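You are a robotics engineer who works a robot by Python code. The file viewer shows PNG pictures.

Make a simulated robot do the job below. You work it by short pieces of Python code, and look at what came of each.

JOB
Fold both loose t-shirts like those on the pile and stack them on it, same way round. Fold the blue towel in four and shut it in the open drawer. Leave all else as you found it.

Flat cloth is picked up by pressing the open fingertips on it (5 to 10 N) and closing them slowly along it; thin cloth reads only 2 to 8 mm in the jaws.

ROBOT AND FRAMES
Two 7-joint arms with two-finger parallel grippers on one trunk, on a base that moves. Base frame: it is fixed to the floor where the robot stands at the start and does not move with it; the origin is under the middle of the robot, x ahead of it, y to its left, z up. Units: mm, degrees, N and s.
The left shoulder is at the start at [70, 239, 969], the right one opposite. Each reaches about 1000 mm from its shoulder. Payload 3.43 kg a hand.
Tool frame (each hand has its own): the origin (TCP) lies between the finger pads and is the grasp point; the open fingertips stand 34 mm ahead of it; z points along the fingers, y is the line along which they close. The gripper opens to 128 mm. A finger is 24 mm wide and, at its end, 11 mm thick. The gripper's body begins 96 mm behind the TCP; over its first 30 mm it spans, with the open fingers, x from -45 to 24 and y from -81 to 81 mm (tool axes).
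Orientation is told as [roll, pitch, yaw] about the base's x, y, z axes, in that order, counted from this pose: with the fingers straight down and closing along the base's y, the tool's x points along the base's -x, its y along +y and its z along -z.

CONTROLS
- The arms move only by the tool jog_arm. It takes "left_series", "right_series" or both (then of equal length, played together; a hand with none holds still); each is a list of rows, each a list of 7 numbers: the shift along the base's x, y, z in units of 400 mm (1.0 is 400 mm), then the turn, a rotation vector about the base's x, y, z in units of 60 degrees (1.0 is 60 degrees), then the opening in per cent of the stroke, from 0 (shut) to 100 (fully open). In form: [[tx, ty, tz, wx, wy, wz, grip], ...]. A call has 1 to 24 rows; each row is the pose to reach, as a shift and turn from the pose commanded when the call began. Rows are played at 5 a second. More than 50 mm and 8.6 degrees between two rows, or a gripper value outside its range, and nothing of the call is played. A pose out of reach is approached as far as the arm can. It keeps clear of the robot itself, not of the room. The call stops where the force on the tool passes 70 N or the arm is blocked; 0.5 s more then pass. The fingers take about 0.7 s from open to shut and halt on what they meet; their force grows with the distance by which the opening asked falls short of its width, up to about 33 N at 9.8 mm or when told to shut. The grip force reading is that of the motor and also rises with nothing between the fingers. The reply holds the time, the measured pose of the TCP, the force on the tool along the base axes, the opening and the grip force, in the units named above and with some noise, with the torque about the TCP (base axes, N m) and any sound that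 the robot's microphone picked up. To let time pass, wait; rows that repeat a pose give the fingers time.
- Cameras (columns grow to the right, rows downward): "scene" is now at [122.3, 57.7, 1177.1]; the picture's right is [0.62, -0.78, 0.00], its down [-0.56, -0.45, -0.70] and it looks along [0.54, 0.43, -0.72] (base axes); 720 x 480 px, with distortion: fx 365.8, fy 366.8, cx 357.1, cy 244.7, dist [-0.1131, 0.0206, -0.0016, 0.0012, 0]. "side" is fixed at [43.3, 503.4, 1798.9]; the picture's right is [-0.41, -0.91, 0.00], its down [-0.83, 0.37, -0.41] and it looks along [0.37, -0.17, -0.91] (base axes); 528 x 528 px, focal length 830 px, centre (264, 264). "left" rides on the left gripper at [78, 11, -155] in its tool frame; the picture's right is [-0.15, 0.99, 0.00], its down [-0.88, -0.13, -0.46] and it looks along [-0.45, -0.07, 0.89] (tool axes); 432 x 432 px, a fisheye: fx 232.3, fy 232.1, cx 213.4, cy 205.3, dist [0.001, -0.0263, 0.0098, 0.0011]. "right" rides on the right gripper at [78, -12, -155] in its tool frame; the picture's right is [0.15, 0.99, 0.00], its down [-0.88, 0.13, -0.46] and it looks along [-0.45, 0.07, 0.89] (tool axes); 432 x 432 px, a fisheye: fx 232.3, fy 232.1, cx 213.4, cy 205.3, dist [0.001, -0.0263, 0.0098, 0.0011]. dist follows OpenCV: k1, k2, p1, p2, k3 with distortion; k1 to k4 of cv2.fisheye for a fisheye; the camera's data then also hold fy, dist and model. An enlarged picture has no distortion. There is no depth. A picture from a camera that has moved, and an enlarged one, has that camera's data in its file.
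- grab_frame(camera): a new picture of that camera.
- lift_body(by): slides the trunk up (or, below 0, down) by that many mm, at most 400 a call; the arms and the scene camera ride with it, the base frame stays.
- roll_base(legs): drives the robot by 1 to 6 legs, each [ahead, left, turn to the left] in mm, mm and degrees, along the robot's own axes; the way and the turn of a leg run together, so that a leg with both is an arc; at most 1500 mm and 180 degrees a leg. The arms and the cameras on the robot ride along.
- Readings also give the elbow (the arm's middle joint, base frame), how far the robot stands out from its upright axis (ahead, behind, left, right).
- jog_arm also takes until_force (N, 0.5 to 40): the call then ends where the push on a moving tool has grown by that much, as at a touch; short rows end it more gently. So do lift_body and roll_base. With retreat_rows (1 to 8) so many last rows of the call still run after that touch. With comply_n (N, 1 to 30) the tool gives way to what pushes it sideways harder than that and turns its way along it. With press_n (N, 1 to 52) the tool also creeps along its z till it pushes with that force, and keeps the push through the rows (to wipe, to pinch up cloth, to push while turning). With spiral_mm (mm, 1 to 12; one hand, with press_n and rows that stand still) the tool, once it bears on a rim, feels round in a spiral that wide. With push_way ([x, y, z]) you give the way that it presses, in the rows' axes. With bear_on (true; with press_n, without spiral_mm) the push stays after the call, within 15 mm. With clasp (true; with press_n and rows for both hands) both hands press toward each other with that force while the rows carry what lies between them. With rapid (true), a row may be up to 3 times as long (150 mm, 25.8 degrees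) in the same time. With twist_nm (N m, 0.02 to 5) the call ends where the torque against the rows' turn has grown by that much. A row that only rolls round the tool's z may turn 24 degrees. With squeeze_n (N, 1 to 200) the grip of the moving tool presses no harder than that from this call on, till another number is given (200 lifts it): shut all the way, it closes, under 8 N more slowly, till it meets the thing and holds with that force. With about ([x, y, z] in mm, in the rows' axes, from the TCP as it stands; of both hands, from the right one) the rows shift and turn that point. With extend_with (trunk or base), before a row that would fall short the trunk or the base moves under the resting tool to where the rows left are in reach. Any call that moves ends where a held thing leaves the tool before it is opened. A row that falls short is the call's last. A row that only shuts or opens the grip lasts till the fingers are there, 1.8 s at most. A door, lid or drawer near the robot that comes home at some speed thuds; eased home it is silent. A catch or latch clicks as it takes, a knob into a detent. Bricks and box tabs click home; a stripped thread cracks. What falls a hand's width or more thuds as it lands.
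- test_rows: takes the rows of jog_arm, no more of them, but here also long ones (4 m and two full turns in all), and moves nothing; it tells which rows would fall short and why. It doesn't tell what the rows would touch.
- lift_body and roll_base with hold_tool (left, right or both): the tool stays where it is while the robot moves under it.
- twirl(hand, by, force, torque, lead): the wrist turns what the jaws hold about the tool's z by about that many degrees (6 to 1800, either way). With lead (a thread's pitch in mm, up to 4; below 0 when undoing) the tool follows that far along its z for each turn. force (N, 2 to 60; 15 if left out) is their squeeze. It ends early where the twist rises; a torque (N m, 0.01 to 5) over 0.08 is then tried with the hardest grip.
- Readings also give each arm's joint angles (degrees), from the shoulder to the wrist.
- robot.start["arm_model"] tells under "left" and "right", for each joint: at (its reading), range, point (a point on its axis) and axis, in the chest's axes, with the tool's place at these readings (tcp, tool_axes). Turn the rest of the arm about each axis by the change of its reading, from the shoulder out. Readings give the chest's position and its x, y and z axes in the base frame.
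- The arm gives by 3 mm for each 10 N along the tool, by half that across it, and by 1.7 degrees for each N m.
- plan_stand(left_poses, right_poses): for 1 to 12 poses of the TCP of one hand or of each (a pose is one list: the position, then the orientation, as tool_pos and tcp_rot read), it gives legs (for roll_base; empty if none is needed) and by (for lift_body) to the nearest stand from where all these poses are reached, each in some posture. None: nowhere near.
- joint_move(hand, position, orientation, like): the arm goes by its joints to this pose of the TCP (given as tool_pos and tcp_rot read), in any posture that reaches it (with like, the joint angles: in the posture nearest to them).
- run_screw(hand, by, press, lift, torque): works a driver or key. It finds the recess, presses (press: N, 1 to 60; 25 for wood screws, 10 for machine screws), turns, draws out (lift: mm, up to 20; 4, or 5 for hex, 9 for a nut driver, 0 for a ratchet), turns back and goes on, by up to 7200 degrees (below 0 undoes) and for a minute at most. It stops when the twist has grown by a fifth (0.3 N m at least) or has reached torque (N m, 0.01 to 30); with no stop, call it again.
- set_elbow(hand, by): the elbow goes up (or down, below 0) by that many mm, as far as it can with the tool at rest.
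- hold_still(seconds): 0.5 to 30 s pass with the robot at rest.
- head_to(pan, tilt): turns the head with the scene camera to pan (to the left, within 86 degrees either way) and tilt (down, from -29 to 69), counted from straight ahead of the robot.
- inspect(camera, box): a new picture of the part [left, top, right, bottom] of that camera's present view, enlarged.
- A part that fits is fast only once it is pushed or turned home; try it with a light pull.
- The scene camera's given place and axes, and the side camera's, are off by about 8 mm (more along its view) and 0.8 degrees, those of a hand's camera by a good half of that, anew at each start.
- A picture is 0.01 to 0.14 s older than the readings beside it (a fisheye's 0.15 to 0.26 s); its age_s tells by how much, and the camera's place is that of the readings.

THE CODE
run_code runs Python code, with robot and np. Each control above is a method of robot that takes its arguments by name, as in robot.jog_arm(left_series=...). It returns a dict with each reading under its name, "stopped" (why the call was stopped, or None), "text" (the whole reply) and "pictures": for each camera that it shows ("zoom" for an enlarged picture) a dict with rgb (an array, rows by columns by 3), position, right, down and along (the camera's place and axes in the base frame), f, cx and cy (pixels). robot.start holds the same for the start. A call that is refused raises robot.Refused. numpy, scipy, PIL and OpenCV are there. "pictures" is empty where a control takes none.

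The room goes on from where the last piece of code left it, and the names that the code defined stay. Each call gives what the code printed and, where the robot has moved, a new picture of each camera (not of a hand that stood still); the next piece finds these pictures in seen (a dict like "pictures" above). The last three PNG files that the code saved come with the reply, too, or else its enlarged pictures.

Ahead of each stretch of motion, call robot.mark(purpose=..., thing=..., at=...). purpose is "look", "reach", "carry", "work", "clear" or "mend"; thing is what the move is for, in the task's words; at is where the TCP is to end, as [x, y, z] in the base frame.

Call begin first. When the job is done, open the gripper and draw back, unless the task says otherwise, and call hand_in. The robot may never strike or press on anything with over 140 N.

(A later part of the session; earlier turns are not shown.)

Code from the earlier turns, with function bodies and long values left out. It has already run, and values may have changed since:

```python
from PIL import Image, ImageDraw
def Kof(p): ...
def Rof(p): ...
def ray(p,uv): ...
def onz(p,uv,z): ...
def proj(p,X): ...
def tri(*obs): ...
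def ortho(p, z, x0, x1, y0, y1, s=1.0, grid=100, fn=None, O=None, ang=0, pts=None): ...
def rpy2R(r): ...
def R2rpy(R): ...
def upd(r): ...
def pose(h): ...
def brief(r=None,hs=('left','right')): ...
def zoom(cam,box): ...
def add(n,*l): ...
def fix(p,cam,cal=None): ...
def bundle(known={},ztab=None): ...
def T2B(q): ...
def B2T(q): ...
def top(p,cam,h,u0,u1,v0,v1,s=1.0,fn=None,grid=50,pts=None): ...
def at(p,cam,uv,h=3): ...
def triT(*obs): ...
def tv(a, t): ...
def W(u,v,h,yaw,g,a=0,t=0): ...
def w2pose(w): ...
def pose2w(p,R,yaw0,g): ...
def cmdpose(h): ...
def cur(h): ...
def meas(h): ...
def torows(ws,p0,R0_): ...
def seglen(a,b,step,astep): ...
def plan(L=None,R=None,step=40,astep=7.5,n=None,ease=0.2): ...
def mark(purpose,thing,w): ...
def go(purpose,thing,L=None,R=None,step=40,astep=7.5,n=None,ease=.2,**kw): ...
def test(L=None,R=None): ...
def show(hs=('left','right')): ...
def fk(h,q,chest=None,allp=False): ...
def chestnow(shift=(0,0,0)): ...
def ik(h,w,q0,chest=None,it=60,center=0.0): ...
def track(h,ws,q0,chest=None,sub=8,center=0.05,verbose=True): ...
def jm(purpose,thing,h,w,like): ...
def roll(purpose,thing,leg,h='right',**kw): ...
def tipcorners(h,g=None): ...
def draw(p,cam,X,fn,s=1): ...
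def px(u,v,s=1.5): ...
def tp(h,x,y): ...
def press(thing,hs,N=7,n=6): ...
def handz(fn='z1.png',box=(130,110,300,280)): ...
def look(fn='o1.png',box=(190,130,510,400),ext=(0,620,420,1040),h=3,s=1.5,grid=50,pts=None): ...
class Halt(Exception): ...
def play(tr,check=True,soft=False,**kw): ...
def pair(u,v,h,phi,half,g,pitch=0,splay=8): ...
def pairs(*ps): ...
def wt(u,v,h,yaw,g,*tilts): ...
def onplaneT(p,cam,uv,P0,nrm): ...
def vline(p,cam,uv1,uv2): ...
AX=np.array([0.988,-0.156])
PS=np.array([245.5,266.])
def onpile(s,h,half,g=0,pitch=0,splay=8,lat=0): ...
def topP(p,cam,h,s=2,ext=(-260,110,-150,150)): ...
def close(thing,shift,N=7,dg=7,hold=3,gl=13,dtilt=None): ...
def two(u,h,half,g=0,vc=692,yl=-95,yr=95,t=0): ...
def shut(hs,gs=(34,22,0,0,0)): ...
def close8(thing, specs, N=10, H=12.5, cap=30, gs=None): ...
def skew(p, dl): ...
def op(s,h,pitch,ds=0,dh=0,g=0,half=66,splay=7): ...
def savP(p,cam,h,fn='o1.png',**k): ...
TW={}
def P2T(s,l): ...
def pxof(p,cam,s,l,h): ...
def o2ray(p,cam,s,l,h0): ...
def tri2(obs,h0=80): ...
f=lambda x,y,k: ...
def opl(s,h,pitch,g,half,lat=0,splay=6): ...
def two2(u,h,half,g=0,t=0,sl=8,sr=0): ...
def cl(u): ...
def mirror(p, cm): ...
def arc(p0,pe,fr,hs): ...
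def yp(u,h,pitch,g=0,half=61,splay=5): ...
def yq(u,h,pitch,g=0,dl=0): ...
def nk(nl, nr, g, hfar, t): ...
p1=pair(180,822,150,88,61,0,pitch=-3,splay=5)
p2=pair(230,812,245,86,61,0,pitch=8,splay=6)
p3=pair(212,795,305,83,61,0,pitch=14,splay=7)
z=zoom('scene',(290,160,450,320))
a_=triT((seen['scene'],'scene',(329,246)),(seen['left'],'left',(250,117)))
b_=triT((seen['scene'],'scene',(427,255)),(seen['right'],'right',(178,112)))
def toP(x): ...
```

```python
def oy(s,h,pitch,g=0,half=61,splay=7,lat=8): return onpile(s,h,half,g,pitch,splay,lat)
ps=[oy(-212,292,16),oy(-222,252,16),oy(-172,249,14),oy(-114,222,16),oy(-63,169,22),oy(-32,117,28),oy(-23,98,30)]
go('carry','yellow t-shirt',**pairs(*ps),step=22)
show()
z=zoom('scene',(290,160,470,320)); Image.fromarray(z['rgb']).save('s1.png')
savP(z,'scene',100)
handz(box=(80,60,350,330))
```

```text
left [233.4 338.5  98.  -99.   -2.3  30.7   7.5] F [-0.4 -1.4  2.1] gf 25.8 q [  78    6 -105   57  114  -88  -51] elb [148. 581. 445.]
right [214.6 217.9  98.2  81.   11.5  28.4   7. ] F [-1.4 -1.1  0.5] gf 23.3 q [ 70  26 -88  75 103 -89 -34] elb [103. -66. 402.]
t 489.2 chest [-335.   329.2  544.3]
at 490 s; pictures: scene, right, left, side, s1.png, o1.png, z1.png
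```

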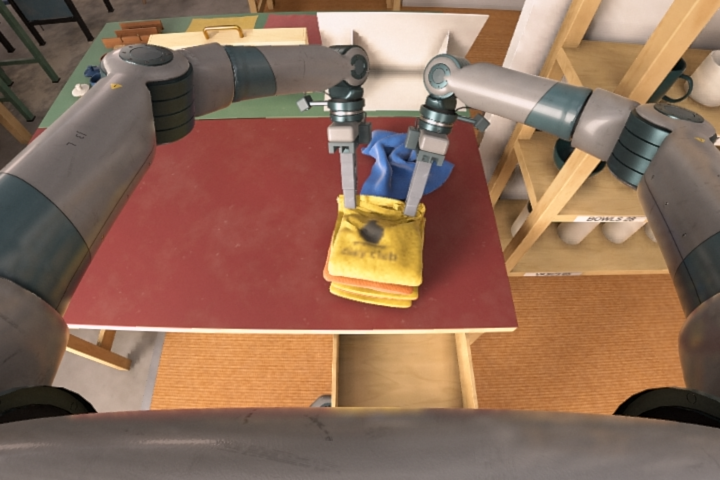

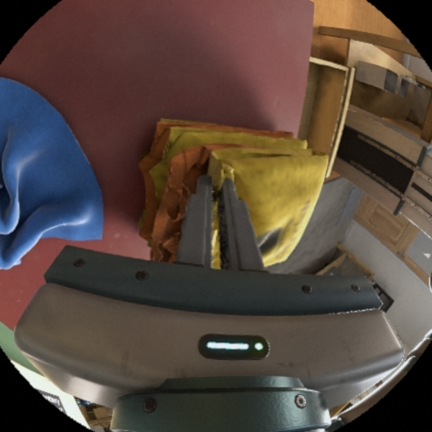

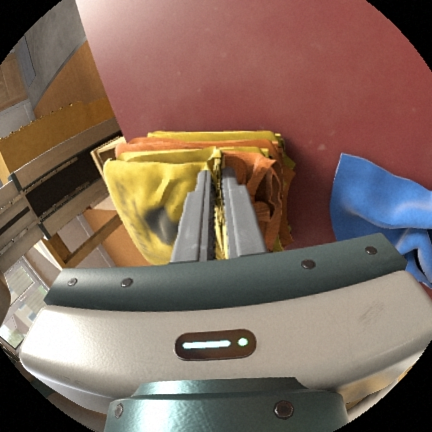

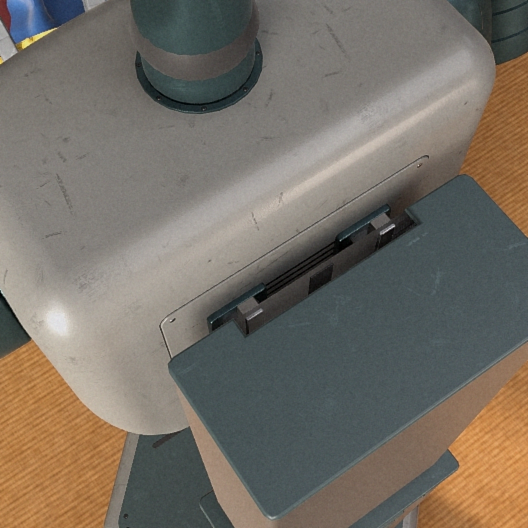

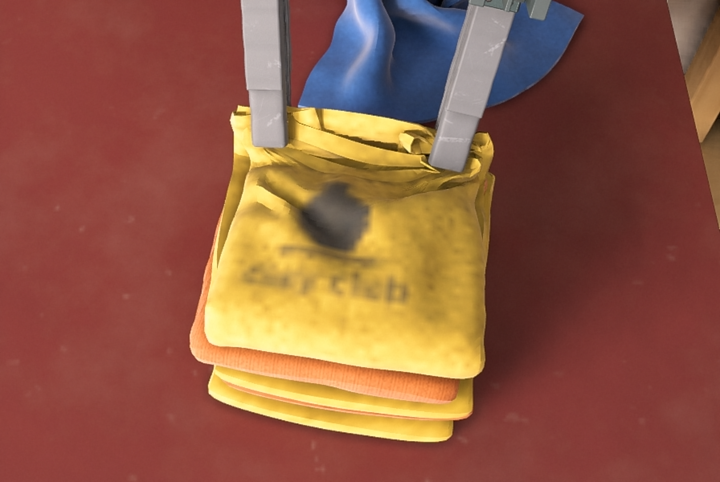

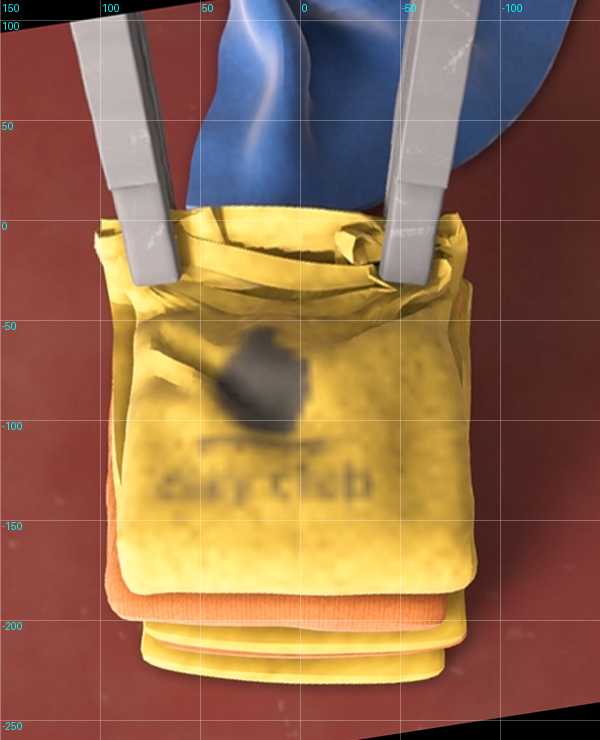

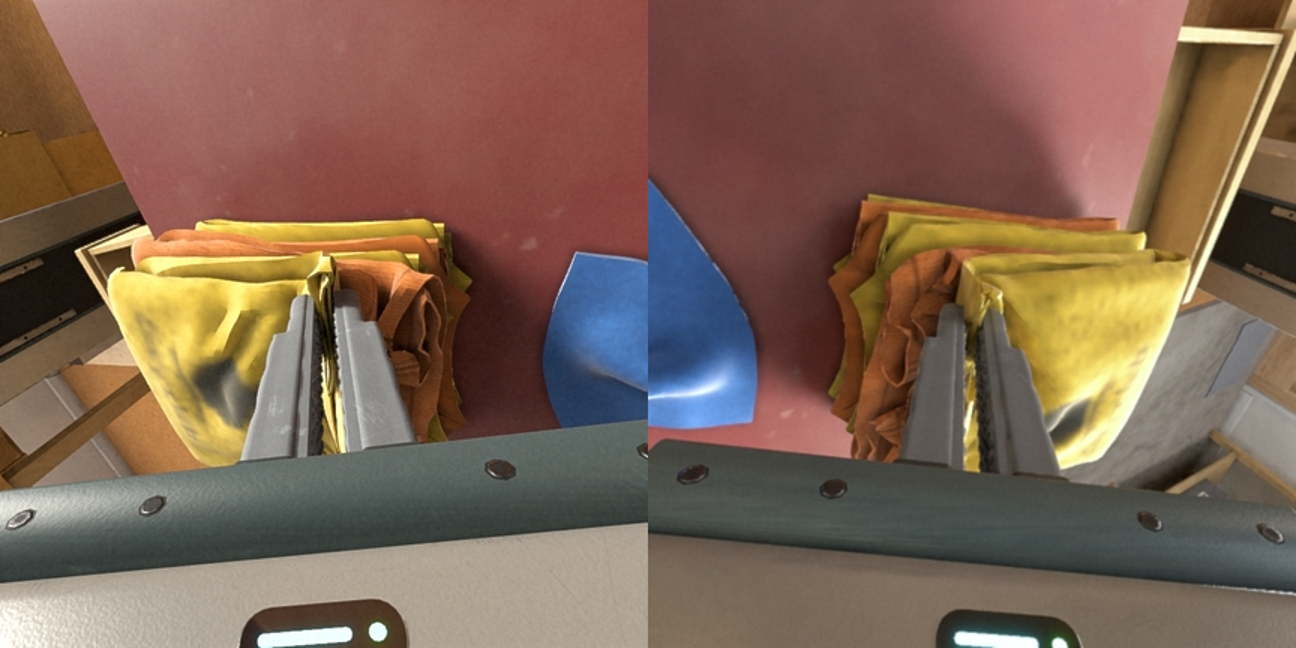

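```python
ps=[oy(-15,100,30),oy(-13,100,29,14),oy(-7,100,27,20),oy(11,100,22,20),oy(32,101,17,20),oy(40,125,14,24),oy(-10,185,10,44,half=80)]
go('clear','yellow t-shirt',**pairs(*ps),step=14)
show()
zs=zoom('scene',(305,170,445,305)); zl=zoom('left',(70,100,290,320)); zr=zoom('right',(140,100,360,320))
ims=[np.array(topP(z_,c_,120,ext=(-230,50,-120,130))) for z_,c_ in((zs,'scene'),(zl,'left'),(zr,'right'))]
Image.fromarray(np.concatenate(ims,1)).save('o1.png'); Image.fromarray(zs['rgb']).resize((1080,723),Image.BICUBIC).save('s1.png')
```

```text
left [249.9 355.6 184.7 -99.2  -5.1  11.1  42.8] F [ 0.7 -0.1  0. ] gf 0.1 q [  90   18 -105   87  104  -74  -34] elb [147. 671. 534.]
right [224.4 197.3 184.7  81.2   8.4   8.9  43. ] F [-0.1 -0.9  0.2] gf 0.2 q [ 78  35 -87 100  91 -84 -17] elb [  88. -132.  464.]
t 493.4 chest [-335.1  329.4  543.5]
at 493 s; pictures: scene, right, left, side, o1.png, s1.png
```

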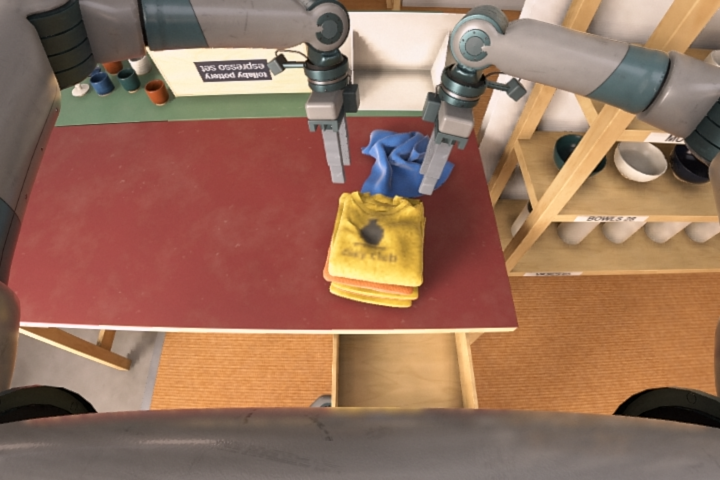

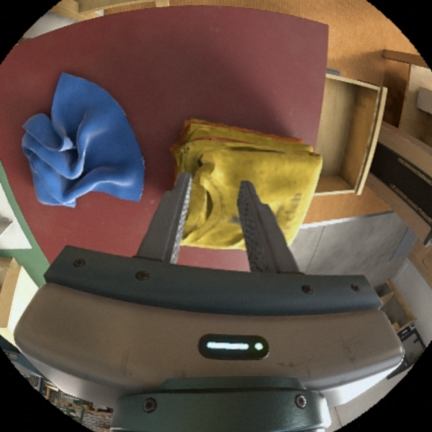

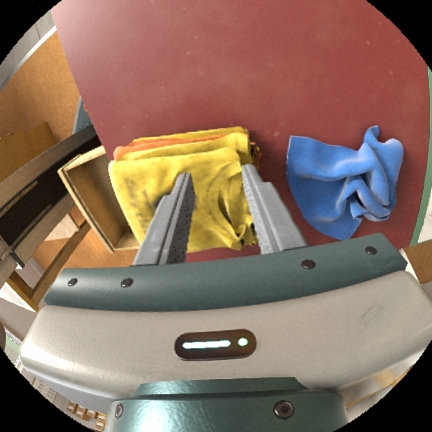

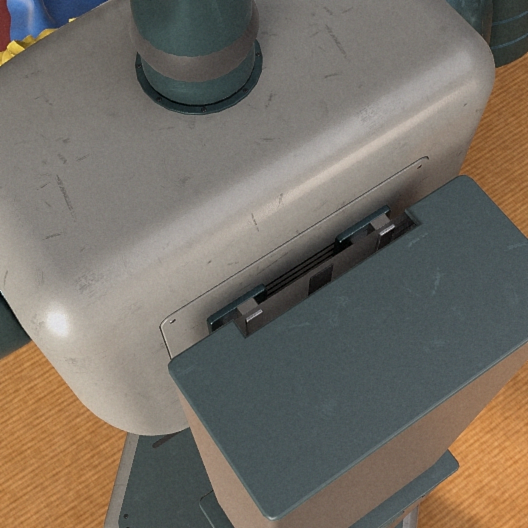

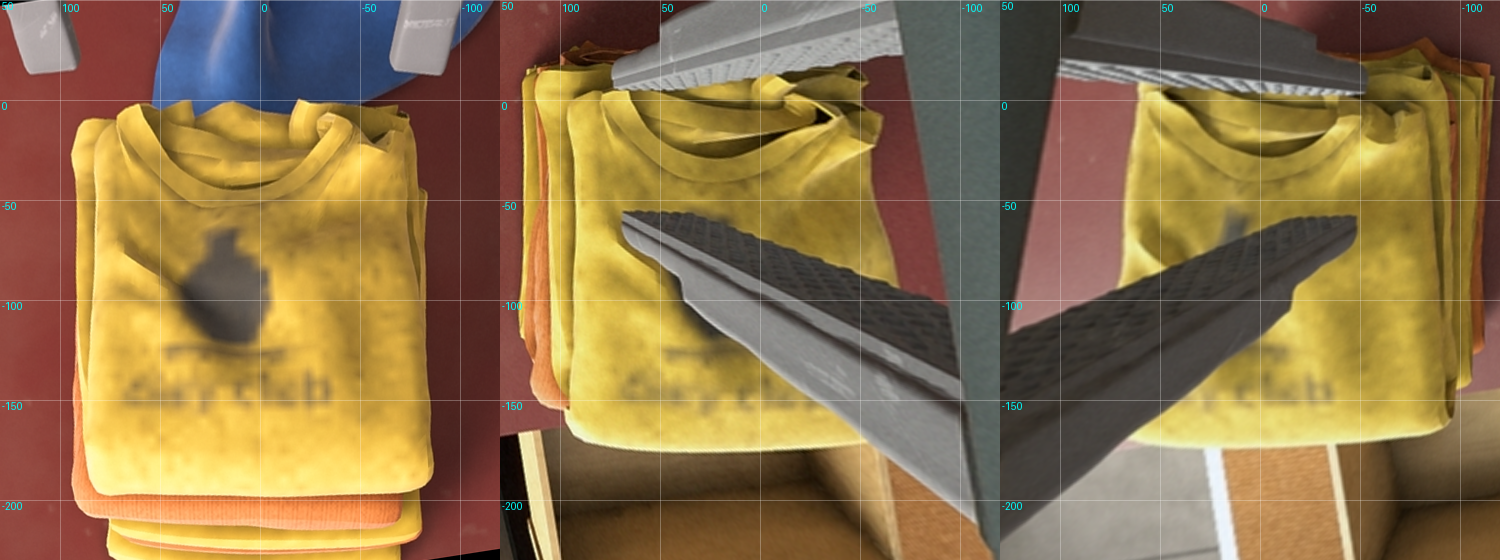

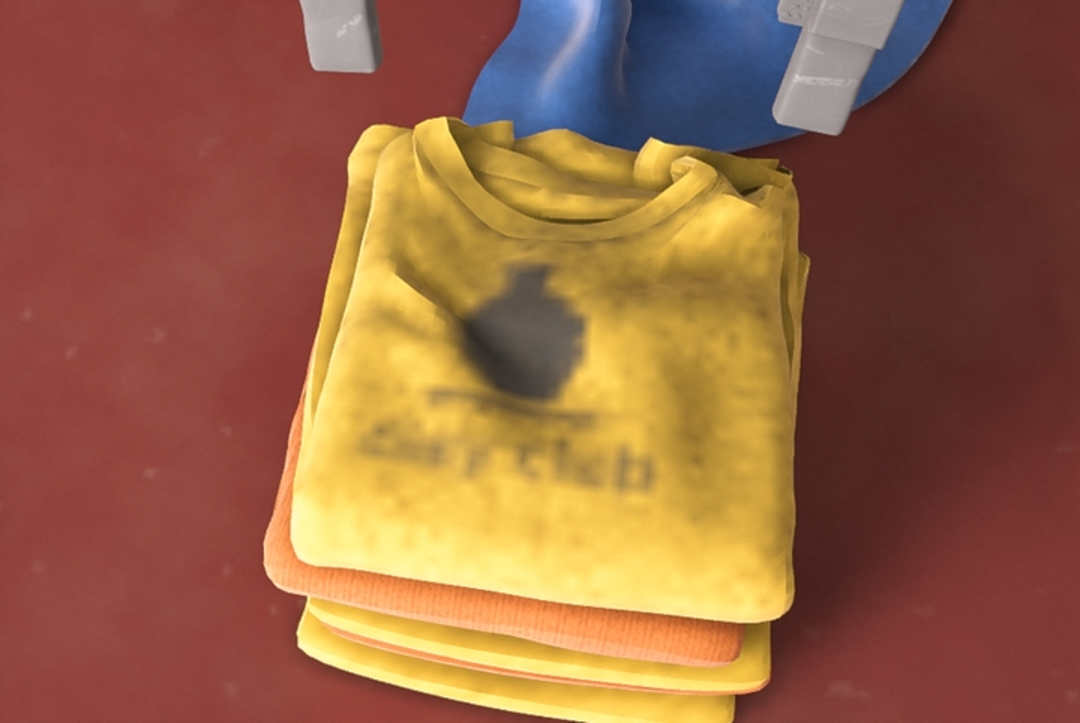

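```python
TW['l']=zoom('left',(275,115,415,250)); TW['r']=zoom('right',(10,62,160,215))
a_=np.array(top(TW['l'],'left',3,290,590,50,370,2.4,None,20)); b_=np.array(top(TW['r'],'right',3,290,590,50,370,2.4,None,20))
Image.fromarray(np.concatenate([a_,b_],1)).save('o2.png')
go('work','yellow t-shirt',**pairs(opl(-85,165,6,66,64,4),opl(-118,140,2,74,60,4),opl(-118,104,1,74,60,4)),step=30)
go('work','yellow t-shirt',**pairs(opl(-118,90,1,74,60,4)),step=5,until_force=5,soft=True)
show()
```

```text
left [138.9 348.1  90.9 -99.1  -5.8   2.   73.8] F [-0.   0.4  2.3] gf 0.1 q [  85   20 -115  111   77  -61   -5] elb [141. 685. 495.]
right [120.3 229.9  90.9  81.    6.3   0.1  74. ] F [-0.3 -0.3  3.1] gf 0.0 q [ 68  35 -95 120  66 -78   6] elb [  70. -131.  403.]
t 496.8 chest [-336.1  329.5  545.4]
at 497 s; pictures: scene, right, left, side, o2.png
```

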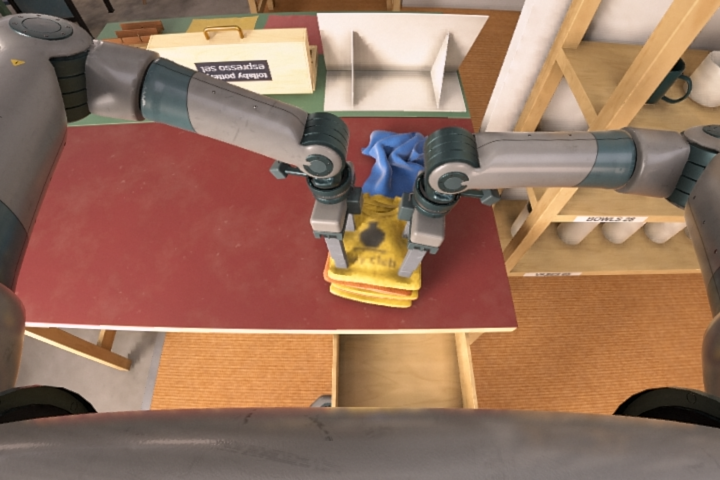

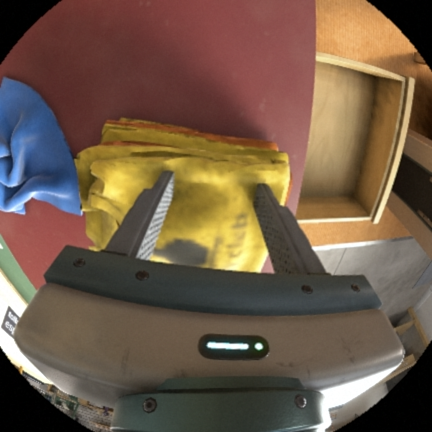

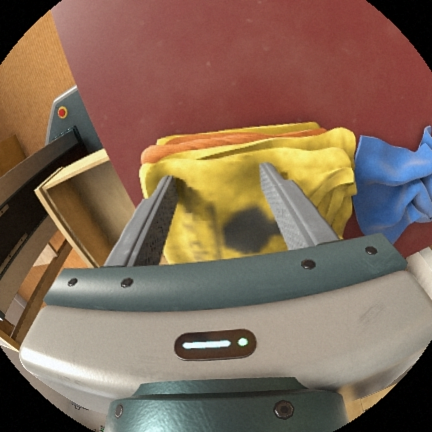

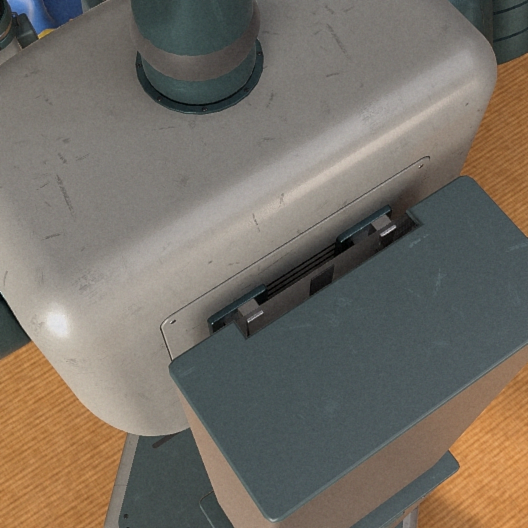

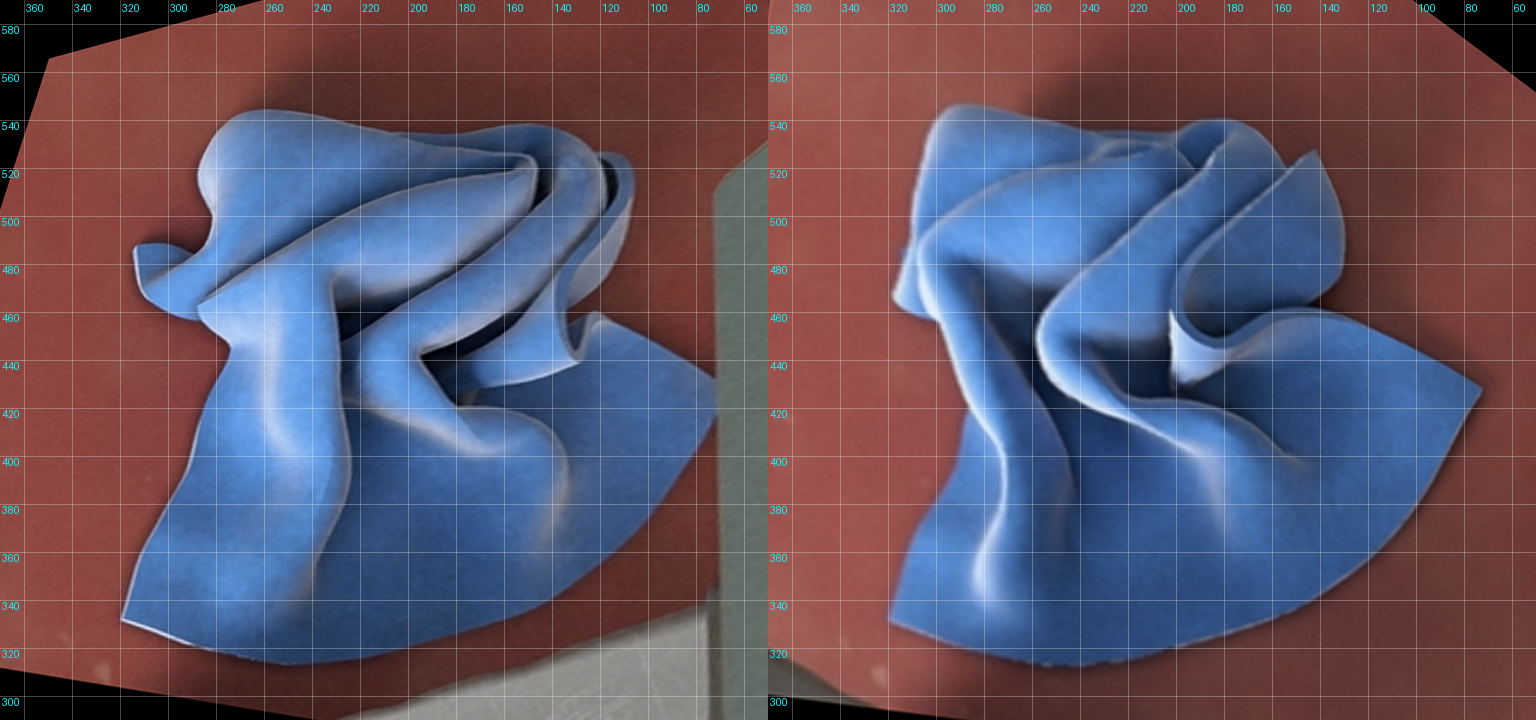

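```python
nl=np.array([0.945,-0.326]); nr=np.array([0.47,0.883]); al,ar=-19,62
cL=np.array([326,301])+nl*11; cR=np.array([411,82.5])+nr*11
l0,r0=opl(-115,150,3,60,62,4)
Lw=[l0,W(290,320,165,-106,34,-90,2),W(*(cL+[2,0]),90,-109,31),W(*cL,30,-109,31,al,2),W(*cL,8,-109,31,al,2.5)]
Rw=[r0,W(290,150,165,120,34,60,3),W(*(cR+[-10,3]),90,148,31,50,4),W(*cR,30,152,31,ar,4),W(*cR,8,152,31,ar,3.5)]
go('reach','blue towel',L=Lw,R=Rw,step=36)
press('blue towel',('left','right'),N=7,n=4); show()
handz('z1.png',(120,80,320,280))
zs=zoom('scene',(305,170,445,305)); Image.fromarray(zs['rgb']).resize((1080,723),Image.BICUBIC).save('s1.png')
```

```text
left [ 337.1  298.4    2.9 -109.1   -0.9   -2.6   29.8] F [-1.5  1.2  7.4] gf 0.0 q [  76    1 -113   58   88  -61  -48] elb [142. 545. 424.]
right [416.7  93.4   2.8 151.9   3.4  -1.7  29.8] F [-1.2 -0.8  5.4] gf 0.1 q [  69   21  -93   47   85  -66 -126] elb [111. -36. 394.]
t 503.4 chest [-336.5  329.1  544.9]
at 503 s; pictures: scene, right, left, side, z1.png, s1.png
```

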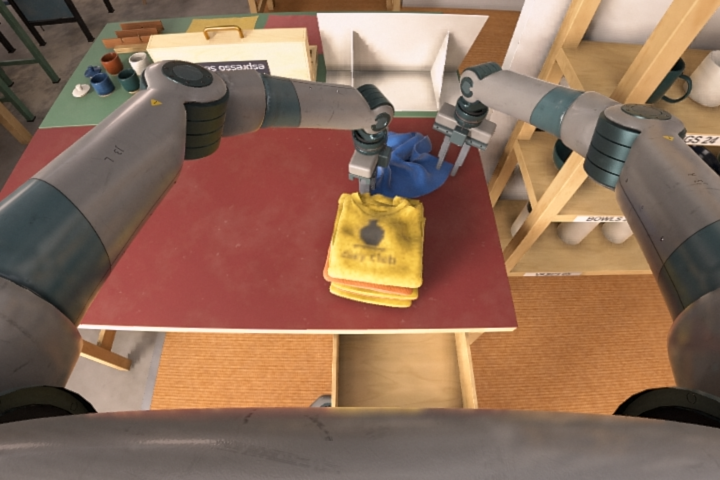

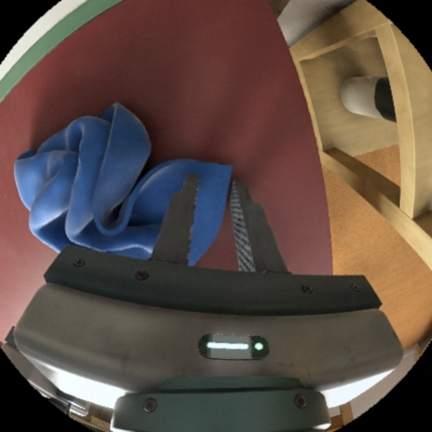

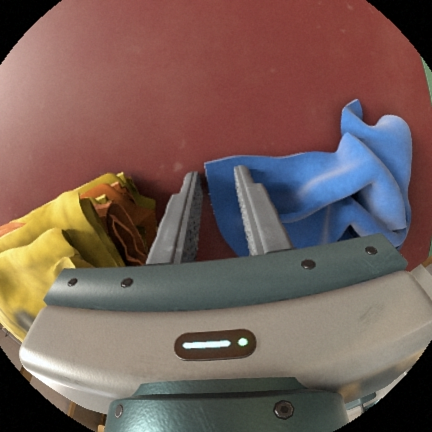

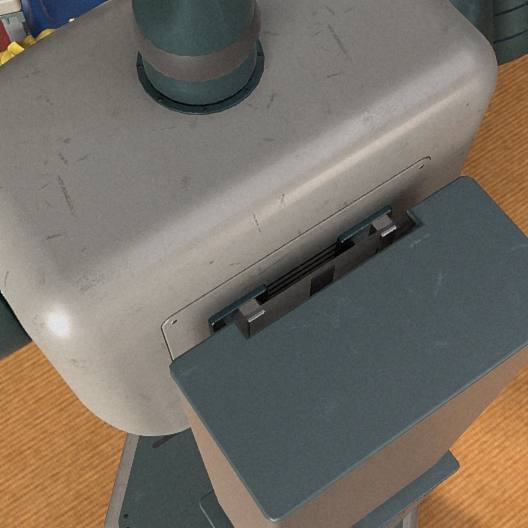

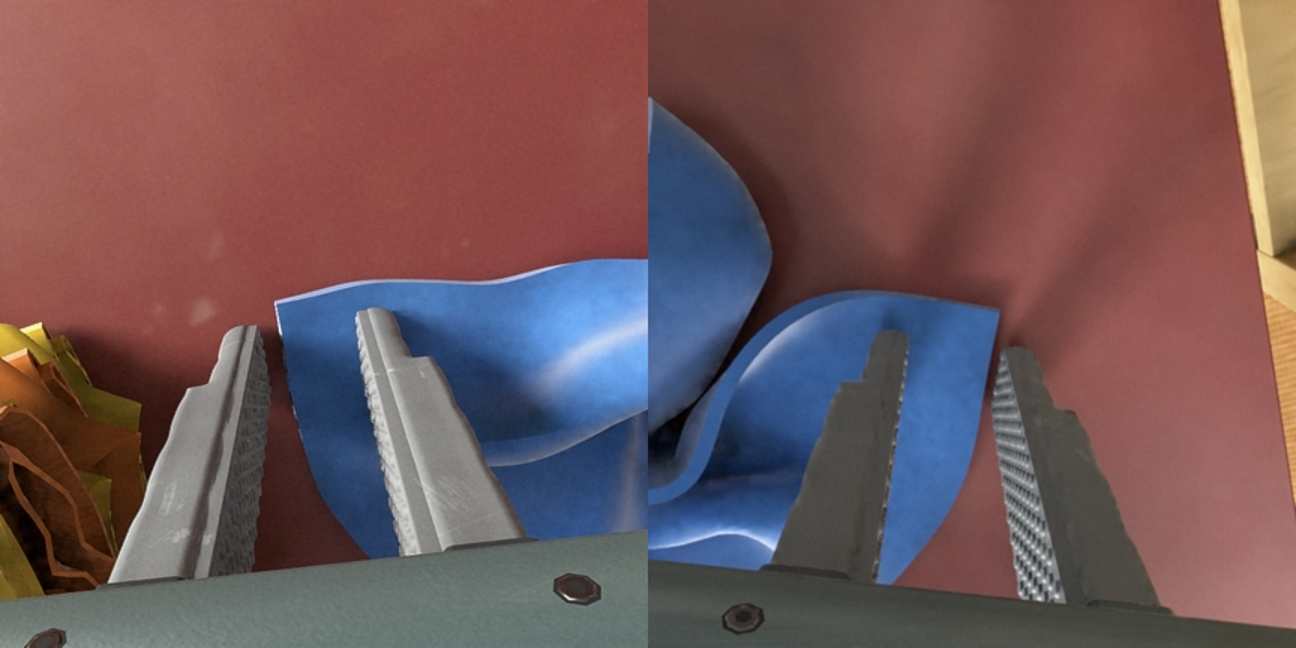

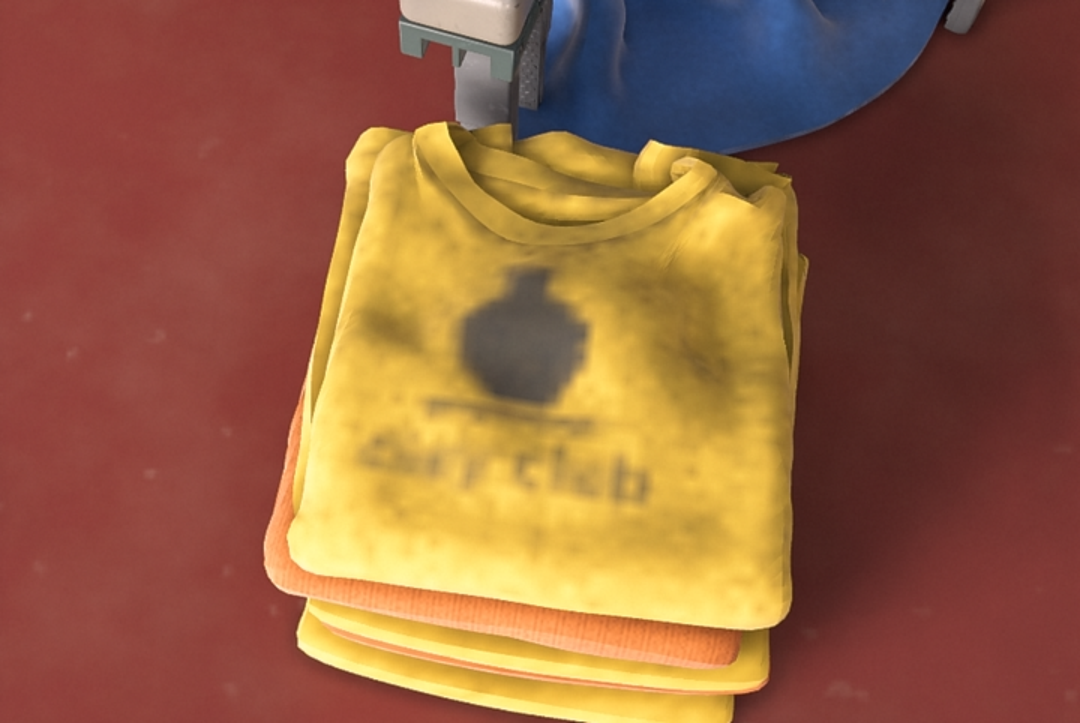

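```python
close('blue towel',{'left':nl*11,'right':nr*11},N=7,hold=1,dtilt={'left':tv(al,3),'right':tv(ar,3)}); show()
Lw=[W(350,300,30,-107,0,al,4),W(356,322,130,-95,0),W(362,345,270,-82,0),W(362,352,385,-78,0,-80,-2)]
Rw=[W(422,101,30,148,0,ar,5),W(420,96,130,125,0,30,4),W(416,98,270,106,0,10,4),W(415,102,385,102,0,10,4)]
if meas('left')[6]>1 and meas('right')[6]>1:
    go('work','blue towel',L=Lw,R=Rw,step=35); show()
```

```text
left [ 346.5  294.5    3.4 -109.1   -1.9   -5.3    5. ] F [-1.8  1.3  6.2] gf 8.0 q [  76    1 -113   59   85  -58  -46] elb [142. 548. 425.]
right [422.1 103.2   3.4 152.2   5.5  -3.    4.2] F [-1.2 -1.7  6. ] gf 33.2 q [  69   22  -92   47   85  -64 -126] elb [110. -38. 392.]
t 505.1 chest [-336.5  329.   544.7]
left [362.1 351.6 385.2 -78.    1.8   0.3   4.2] F [ 0.5 -2.7 -0.2] gf 5.5 q [ 106    9 -101   67  107  -90  -22] elb [143. 607. 652.]
right [414.1 102.9 384.6 102.    1.1  -3.9   4. ] F [-1.1  3.2 -0.5] gf 33.2 q [ 98  29 -86  69  92 -96 -62] elb [114. -91. 595.]
t 508.4 chest [-334.4  328.8  545. ]
at 508 s; pictures: scene, right, left, side
```

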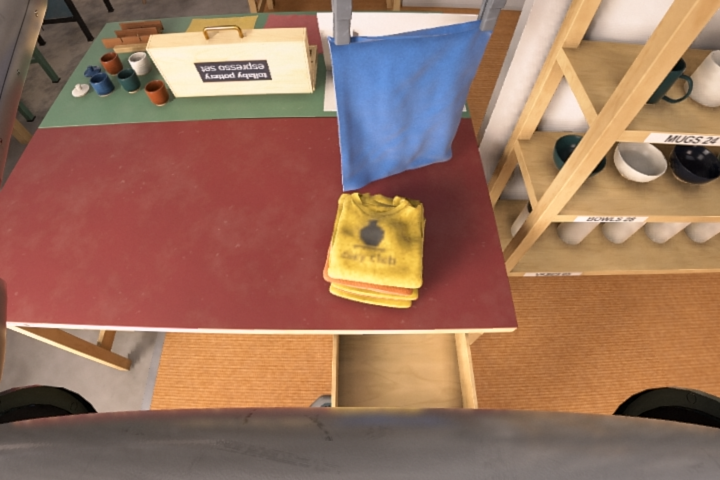

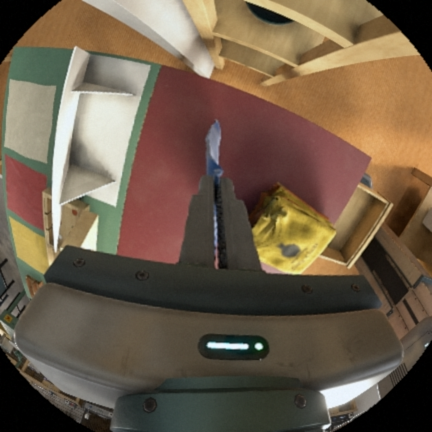

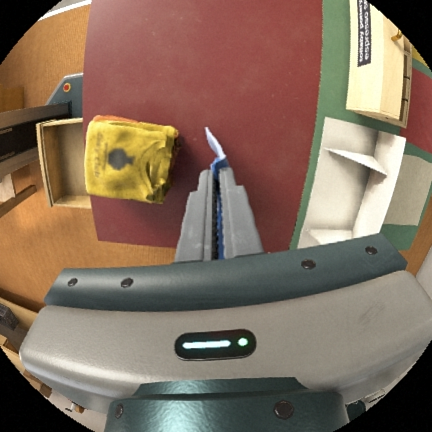

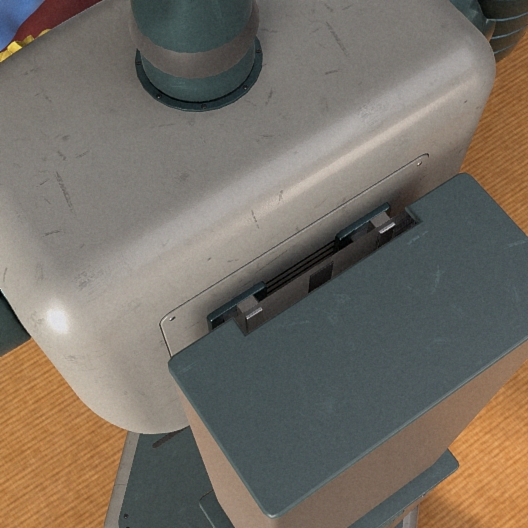

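```python
print(triT((seen['scene'],'scene',(343,190)),(seen['left'],'left',(206,127))),triT((seen['scene'],'scene',(451.5,158)),(seen['right'],'right',(217,120))))
z=zoom('scene',(310,0,510,200)); Image.fromarray(z['rgb']).resize((1080,723),Image.BICUBIC).save('s1.png')
```

```text
(array([336.7, 359.3,  19.1]), [1.2, 1.2]) (array([438.7,  82.4,  21.7]), [0.6, 0.6])
at 512 s; pictures: s1.png
```

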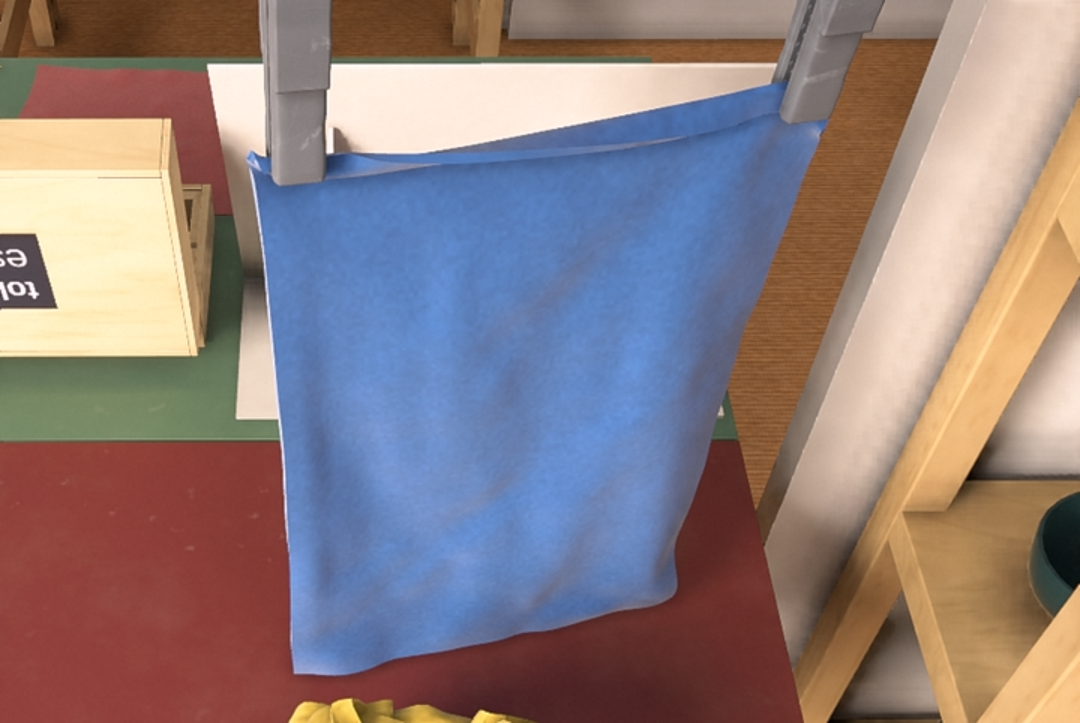

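```python
roll('carry','blue towel',[118,291,0]); show()
def tw(v,h,t=0,g=0,phi=180,uc=297,half=124.5):   # t>0: fingers toward +v
    return pair(uc,v,h,phi,half,g,-t,0)
ps=[pair(420,520,388,135,124.5,0,0,0),tw(520,388),tw(505,362),tw(530,335),tw(620,255),tw(712,172),tw(690,160),tw(640,130),tw(570,70),tw(537,16)]
test(**{k:np.array(v_) for k,v_ in pairs(*ps).items()})
```

```text
left [482.7 635.4 384.1 -78.2   1.9   0.2   4.2] F [ 0.8 -2.5 -0.6] gf 5.4 q [ 106    9 -101   67  107  -90  -22] elb [264. 892. 652.]
right [534.6 387.4 384.3 102.    1.2  -4.    4. ] F [-1.   2.3 -0.2] gf 32.8 q [ 98  29 -86  69  92 -96 -62] elb [234. 195. 595.]
t 514.5 chest [-214.   614.1  545. ]
TEST: every row is in reach
at 515 s; pictures: scene, right, left, side
```

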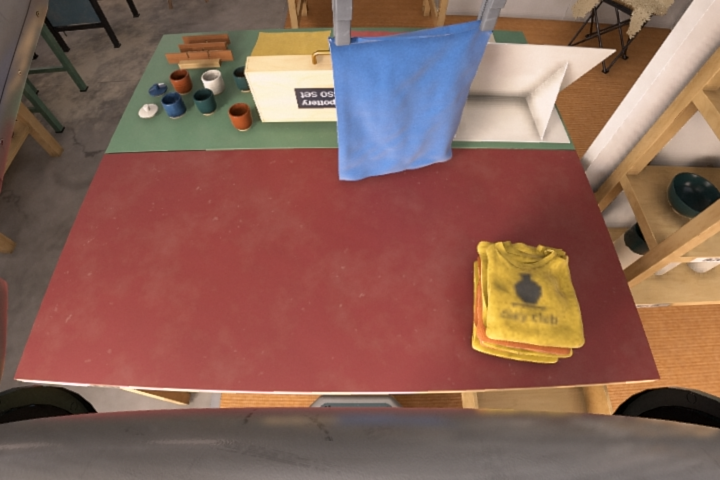

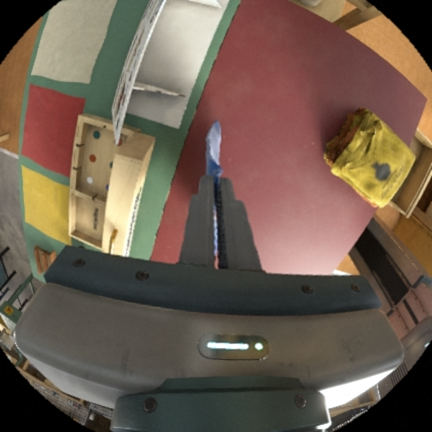

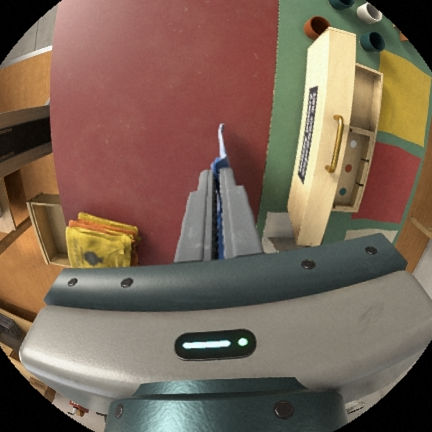

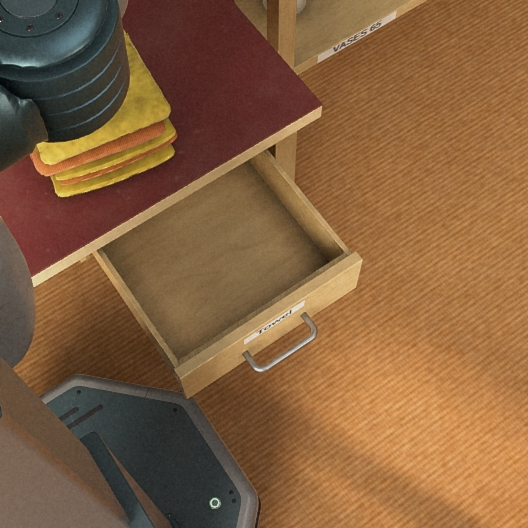

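```python
ps=[pair(420,505,390,135,124.5,0,0,0),tw(482,390,phi=172),tw(488,380),tw(515,352),tw(570,305),tw(650,232),tw(718,170)]
go('work','blue towel',**pairs(*ps),step=28,astep=6); show()
z=look(box=(270,160,490,360),ext=(100,500,440,800),s=2.2,grid=20,h=3); handz('z1.png',(60,40,370,350))
```

```text
left [172.8 719.1 170.    0.    0.1   0.    4. ] F [ 0.2 -0.  -0.7] gf 4.3 q [ 104   22 -128  135   75  -58  114] elb [251. 989. 623.]
right [422.  718.5 169.8 179.9  -0.   -0.2   4.2] F [-0.8 -0.3  0. ] gf 33.5 q [  81   -1  -92   69   82  -85 -110] elb [271. 414. 473.]
t 522.9 chest [-214.7  616.6  546.2]
at 523 s; pictures: scene, right, left, side, o1.png, z1.png
```

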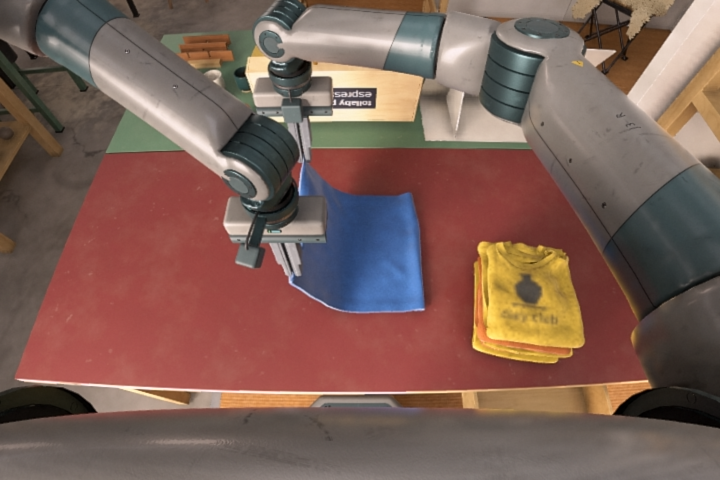

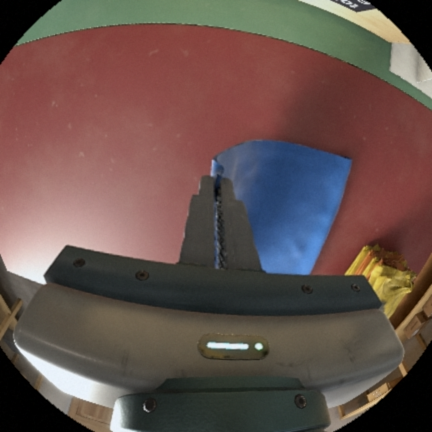

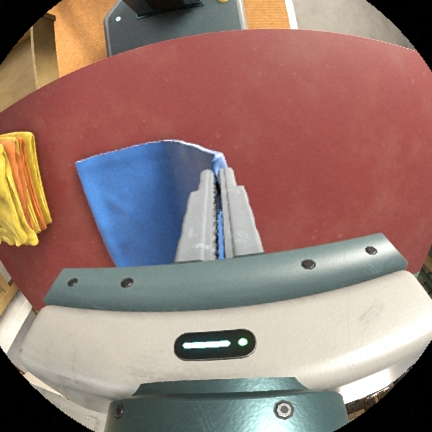

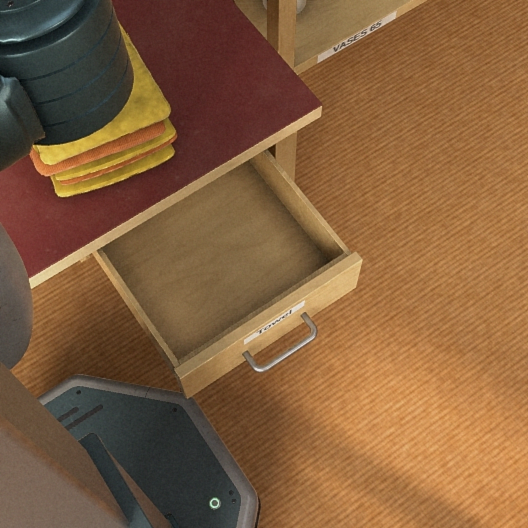

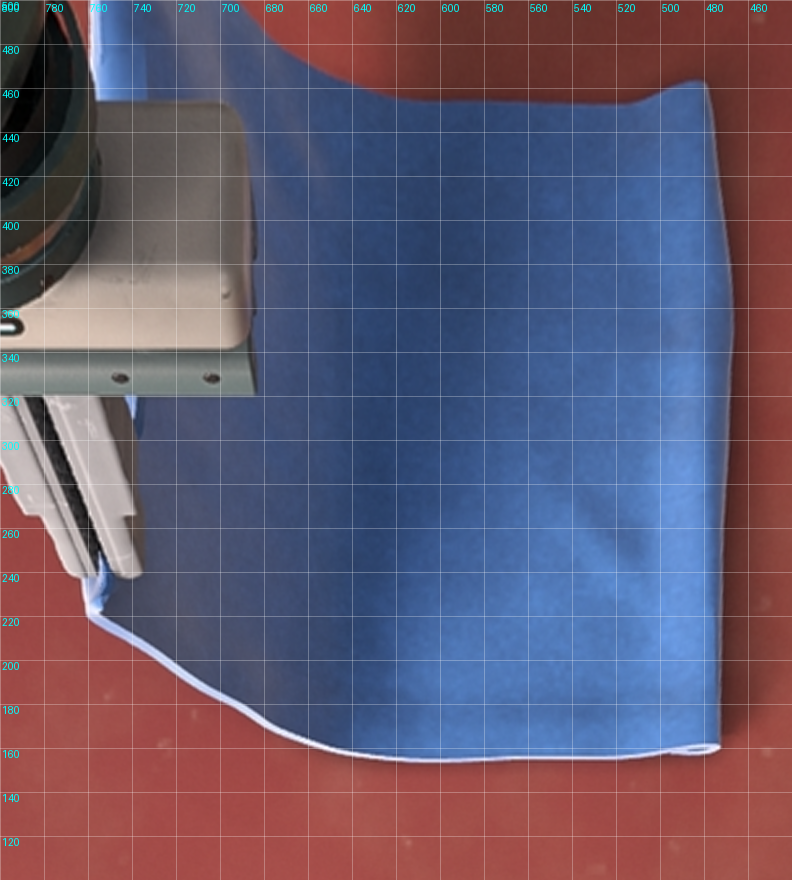

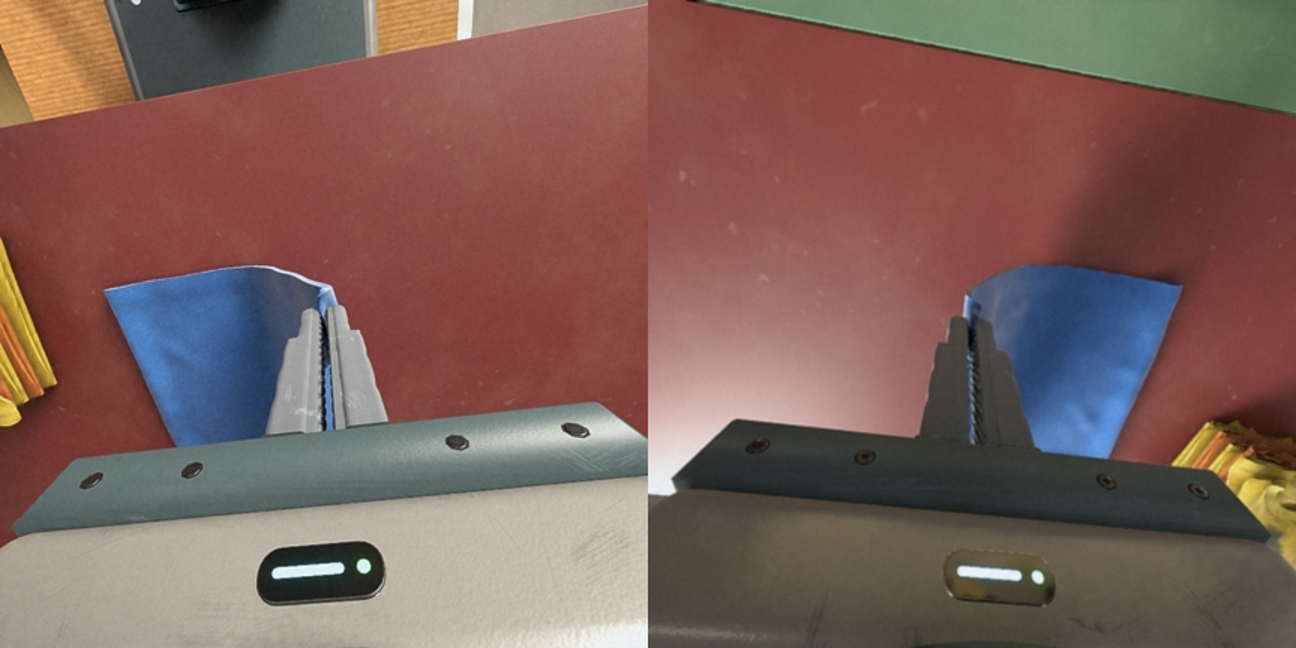

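```python
ps=[tw(620,262),tw(520,345),tw(472,390)]
go('mend','blue towel',**pairs(*ps),step=34)
ps=[tw(500,381),tw(540,370),tw(585,354)]
go('mend','blue towel',**pairs(*ps),step=20); show()
z=zoom('scene',(320,170,470,330)); Image.fromarray(z['rgb']).resize((1080,723),Image.BICUBIC).save('s1.png'); handz('z1.png',(150,70,290,210))
```

```text
left [172.3 586.2 353.5   0.    0.1   0.    4. ] F [ 0.1 -0.1 -0.4] gf 4.2 q [ 119   10 -105  124  110  -68  107] elb [229. 896. 741.]
right [421.5 586.  352.9 179.9   0.1  -0.3   4.2] F [-1.  -0.2  0.1] gf 33.0 q [  94   16  -84   86   93  -97 -110] elb [267. 285. 578.]
t 528.8 chest [-214.8  615.1  545.7]
at 529 s; pictures: scene, right, left, side, s1.png, z1.png
```

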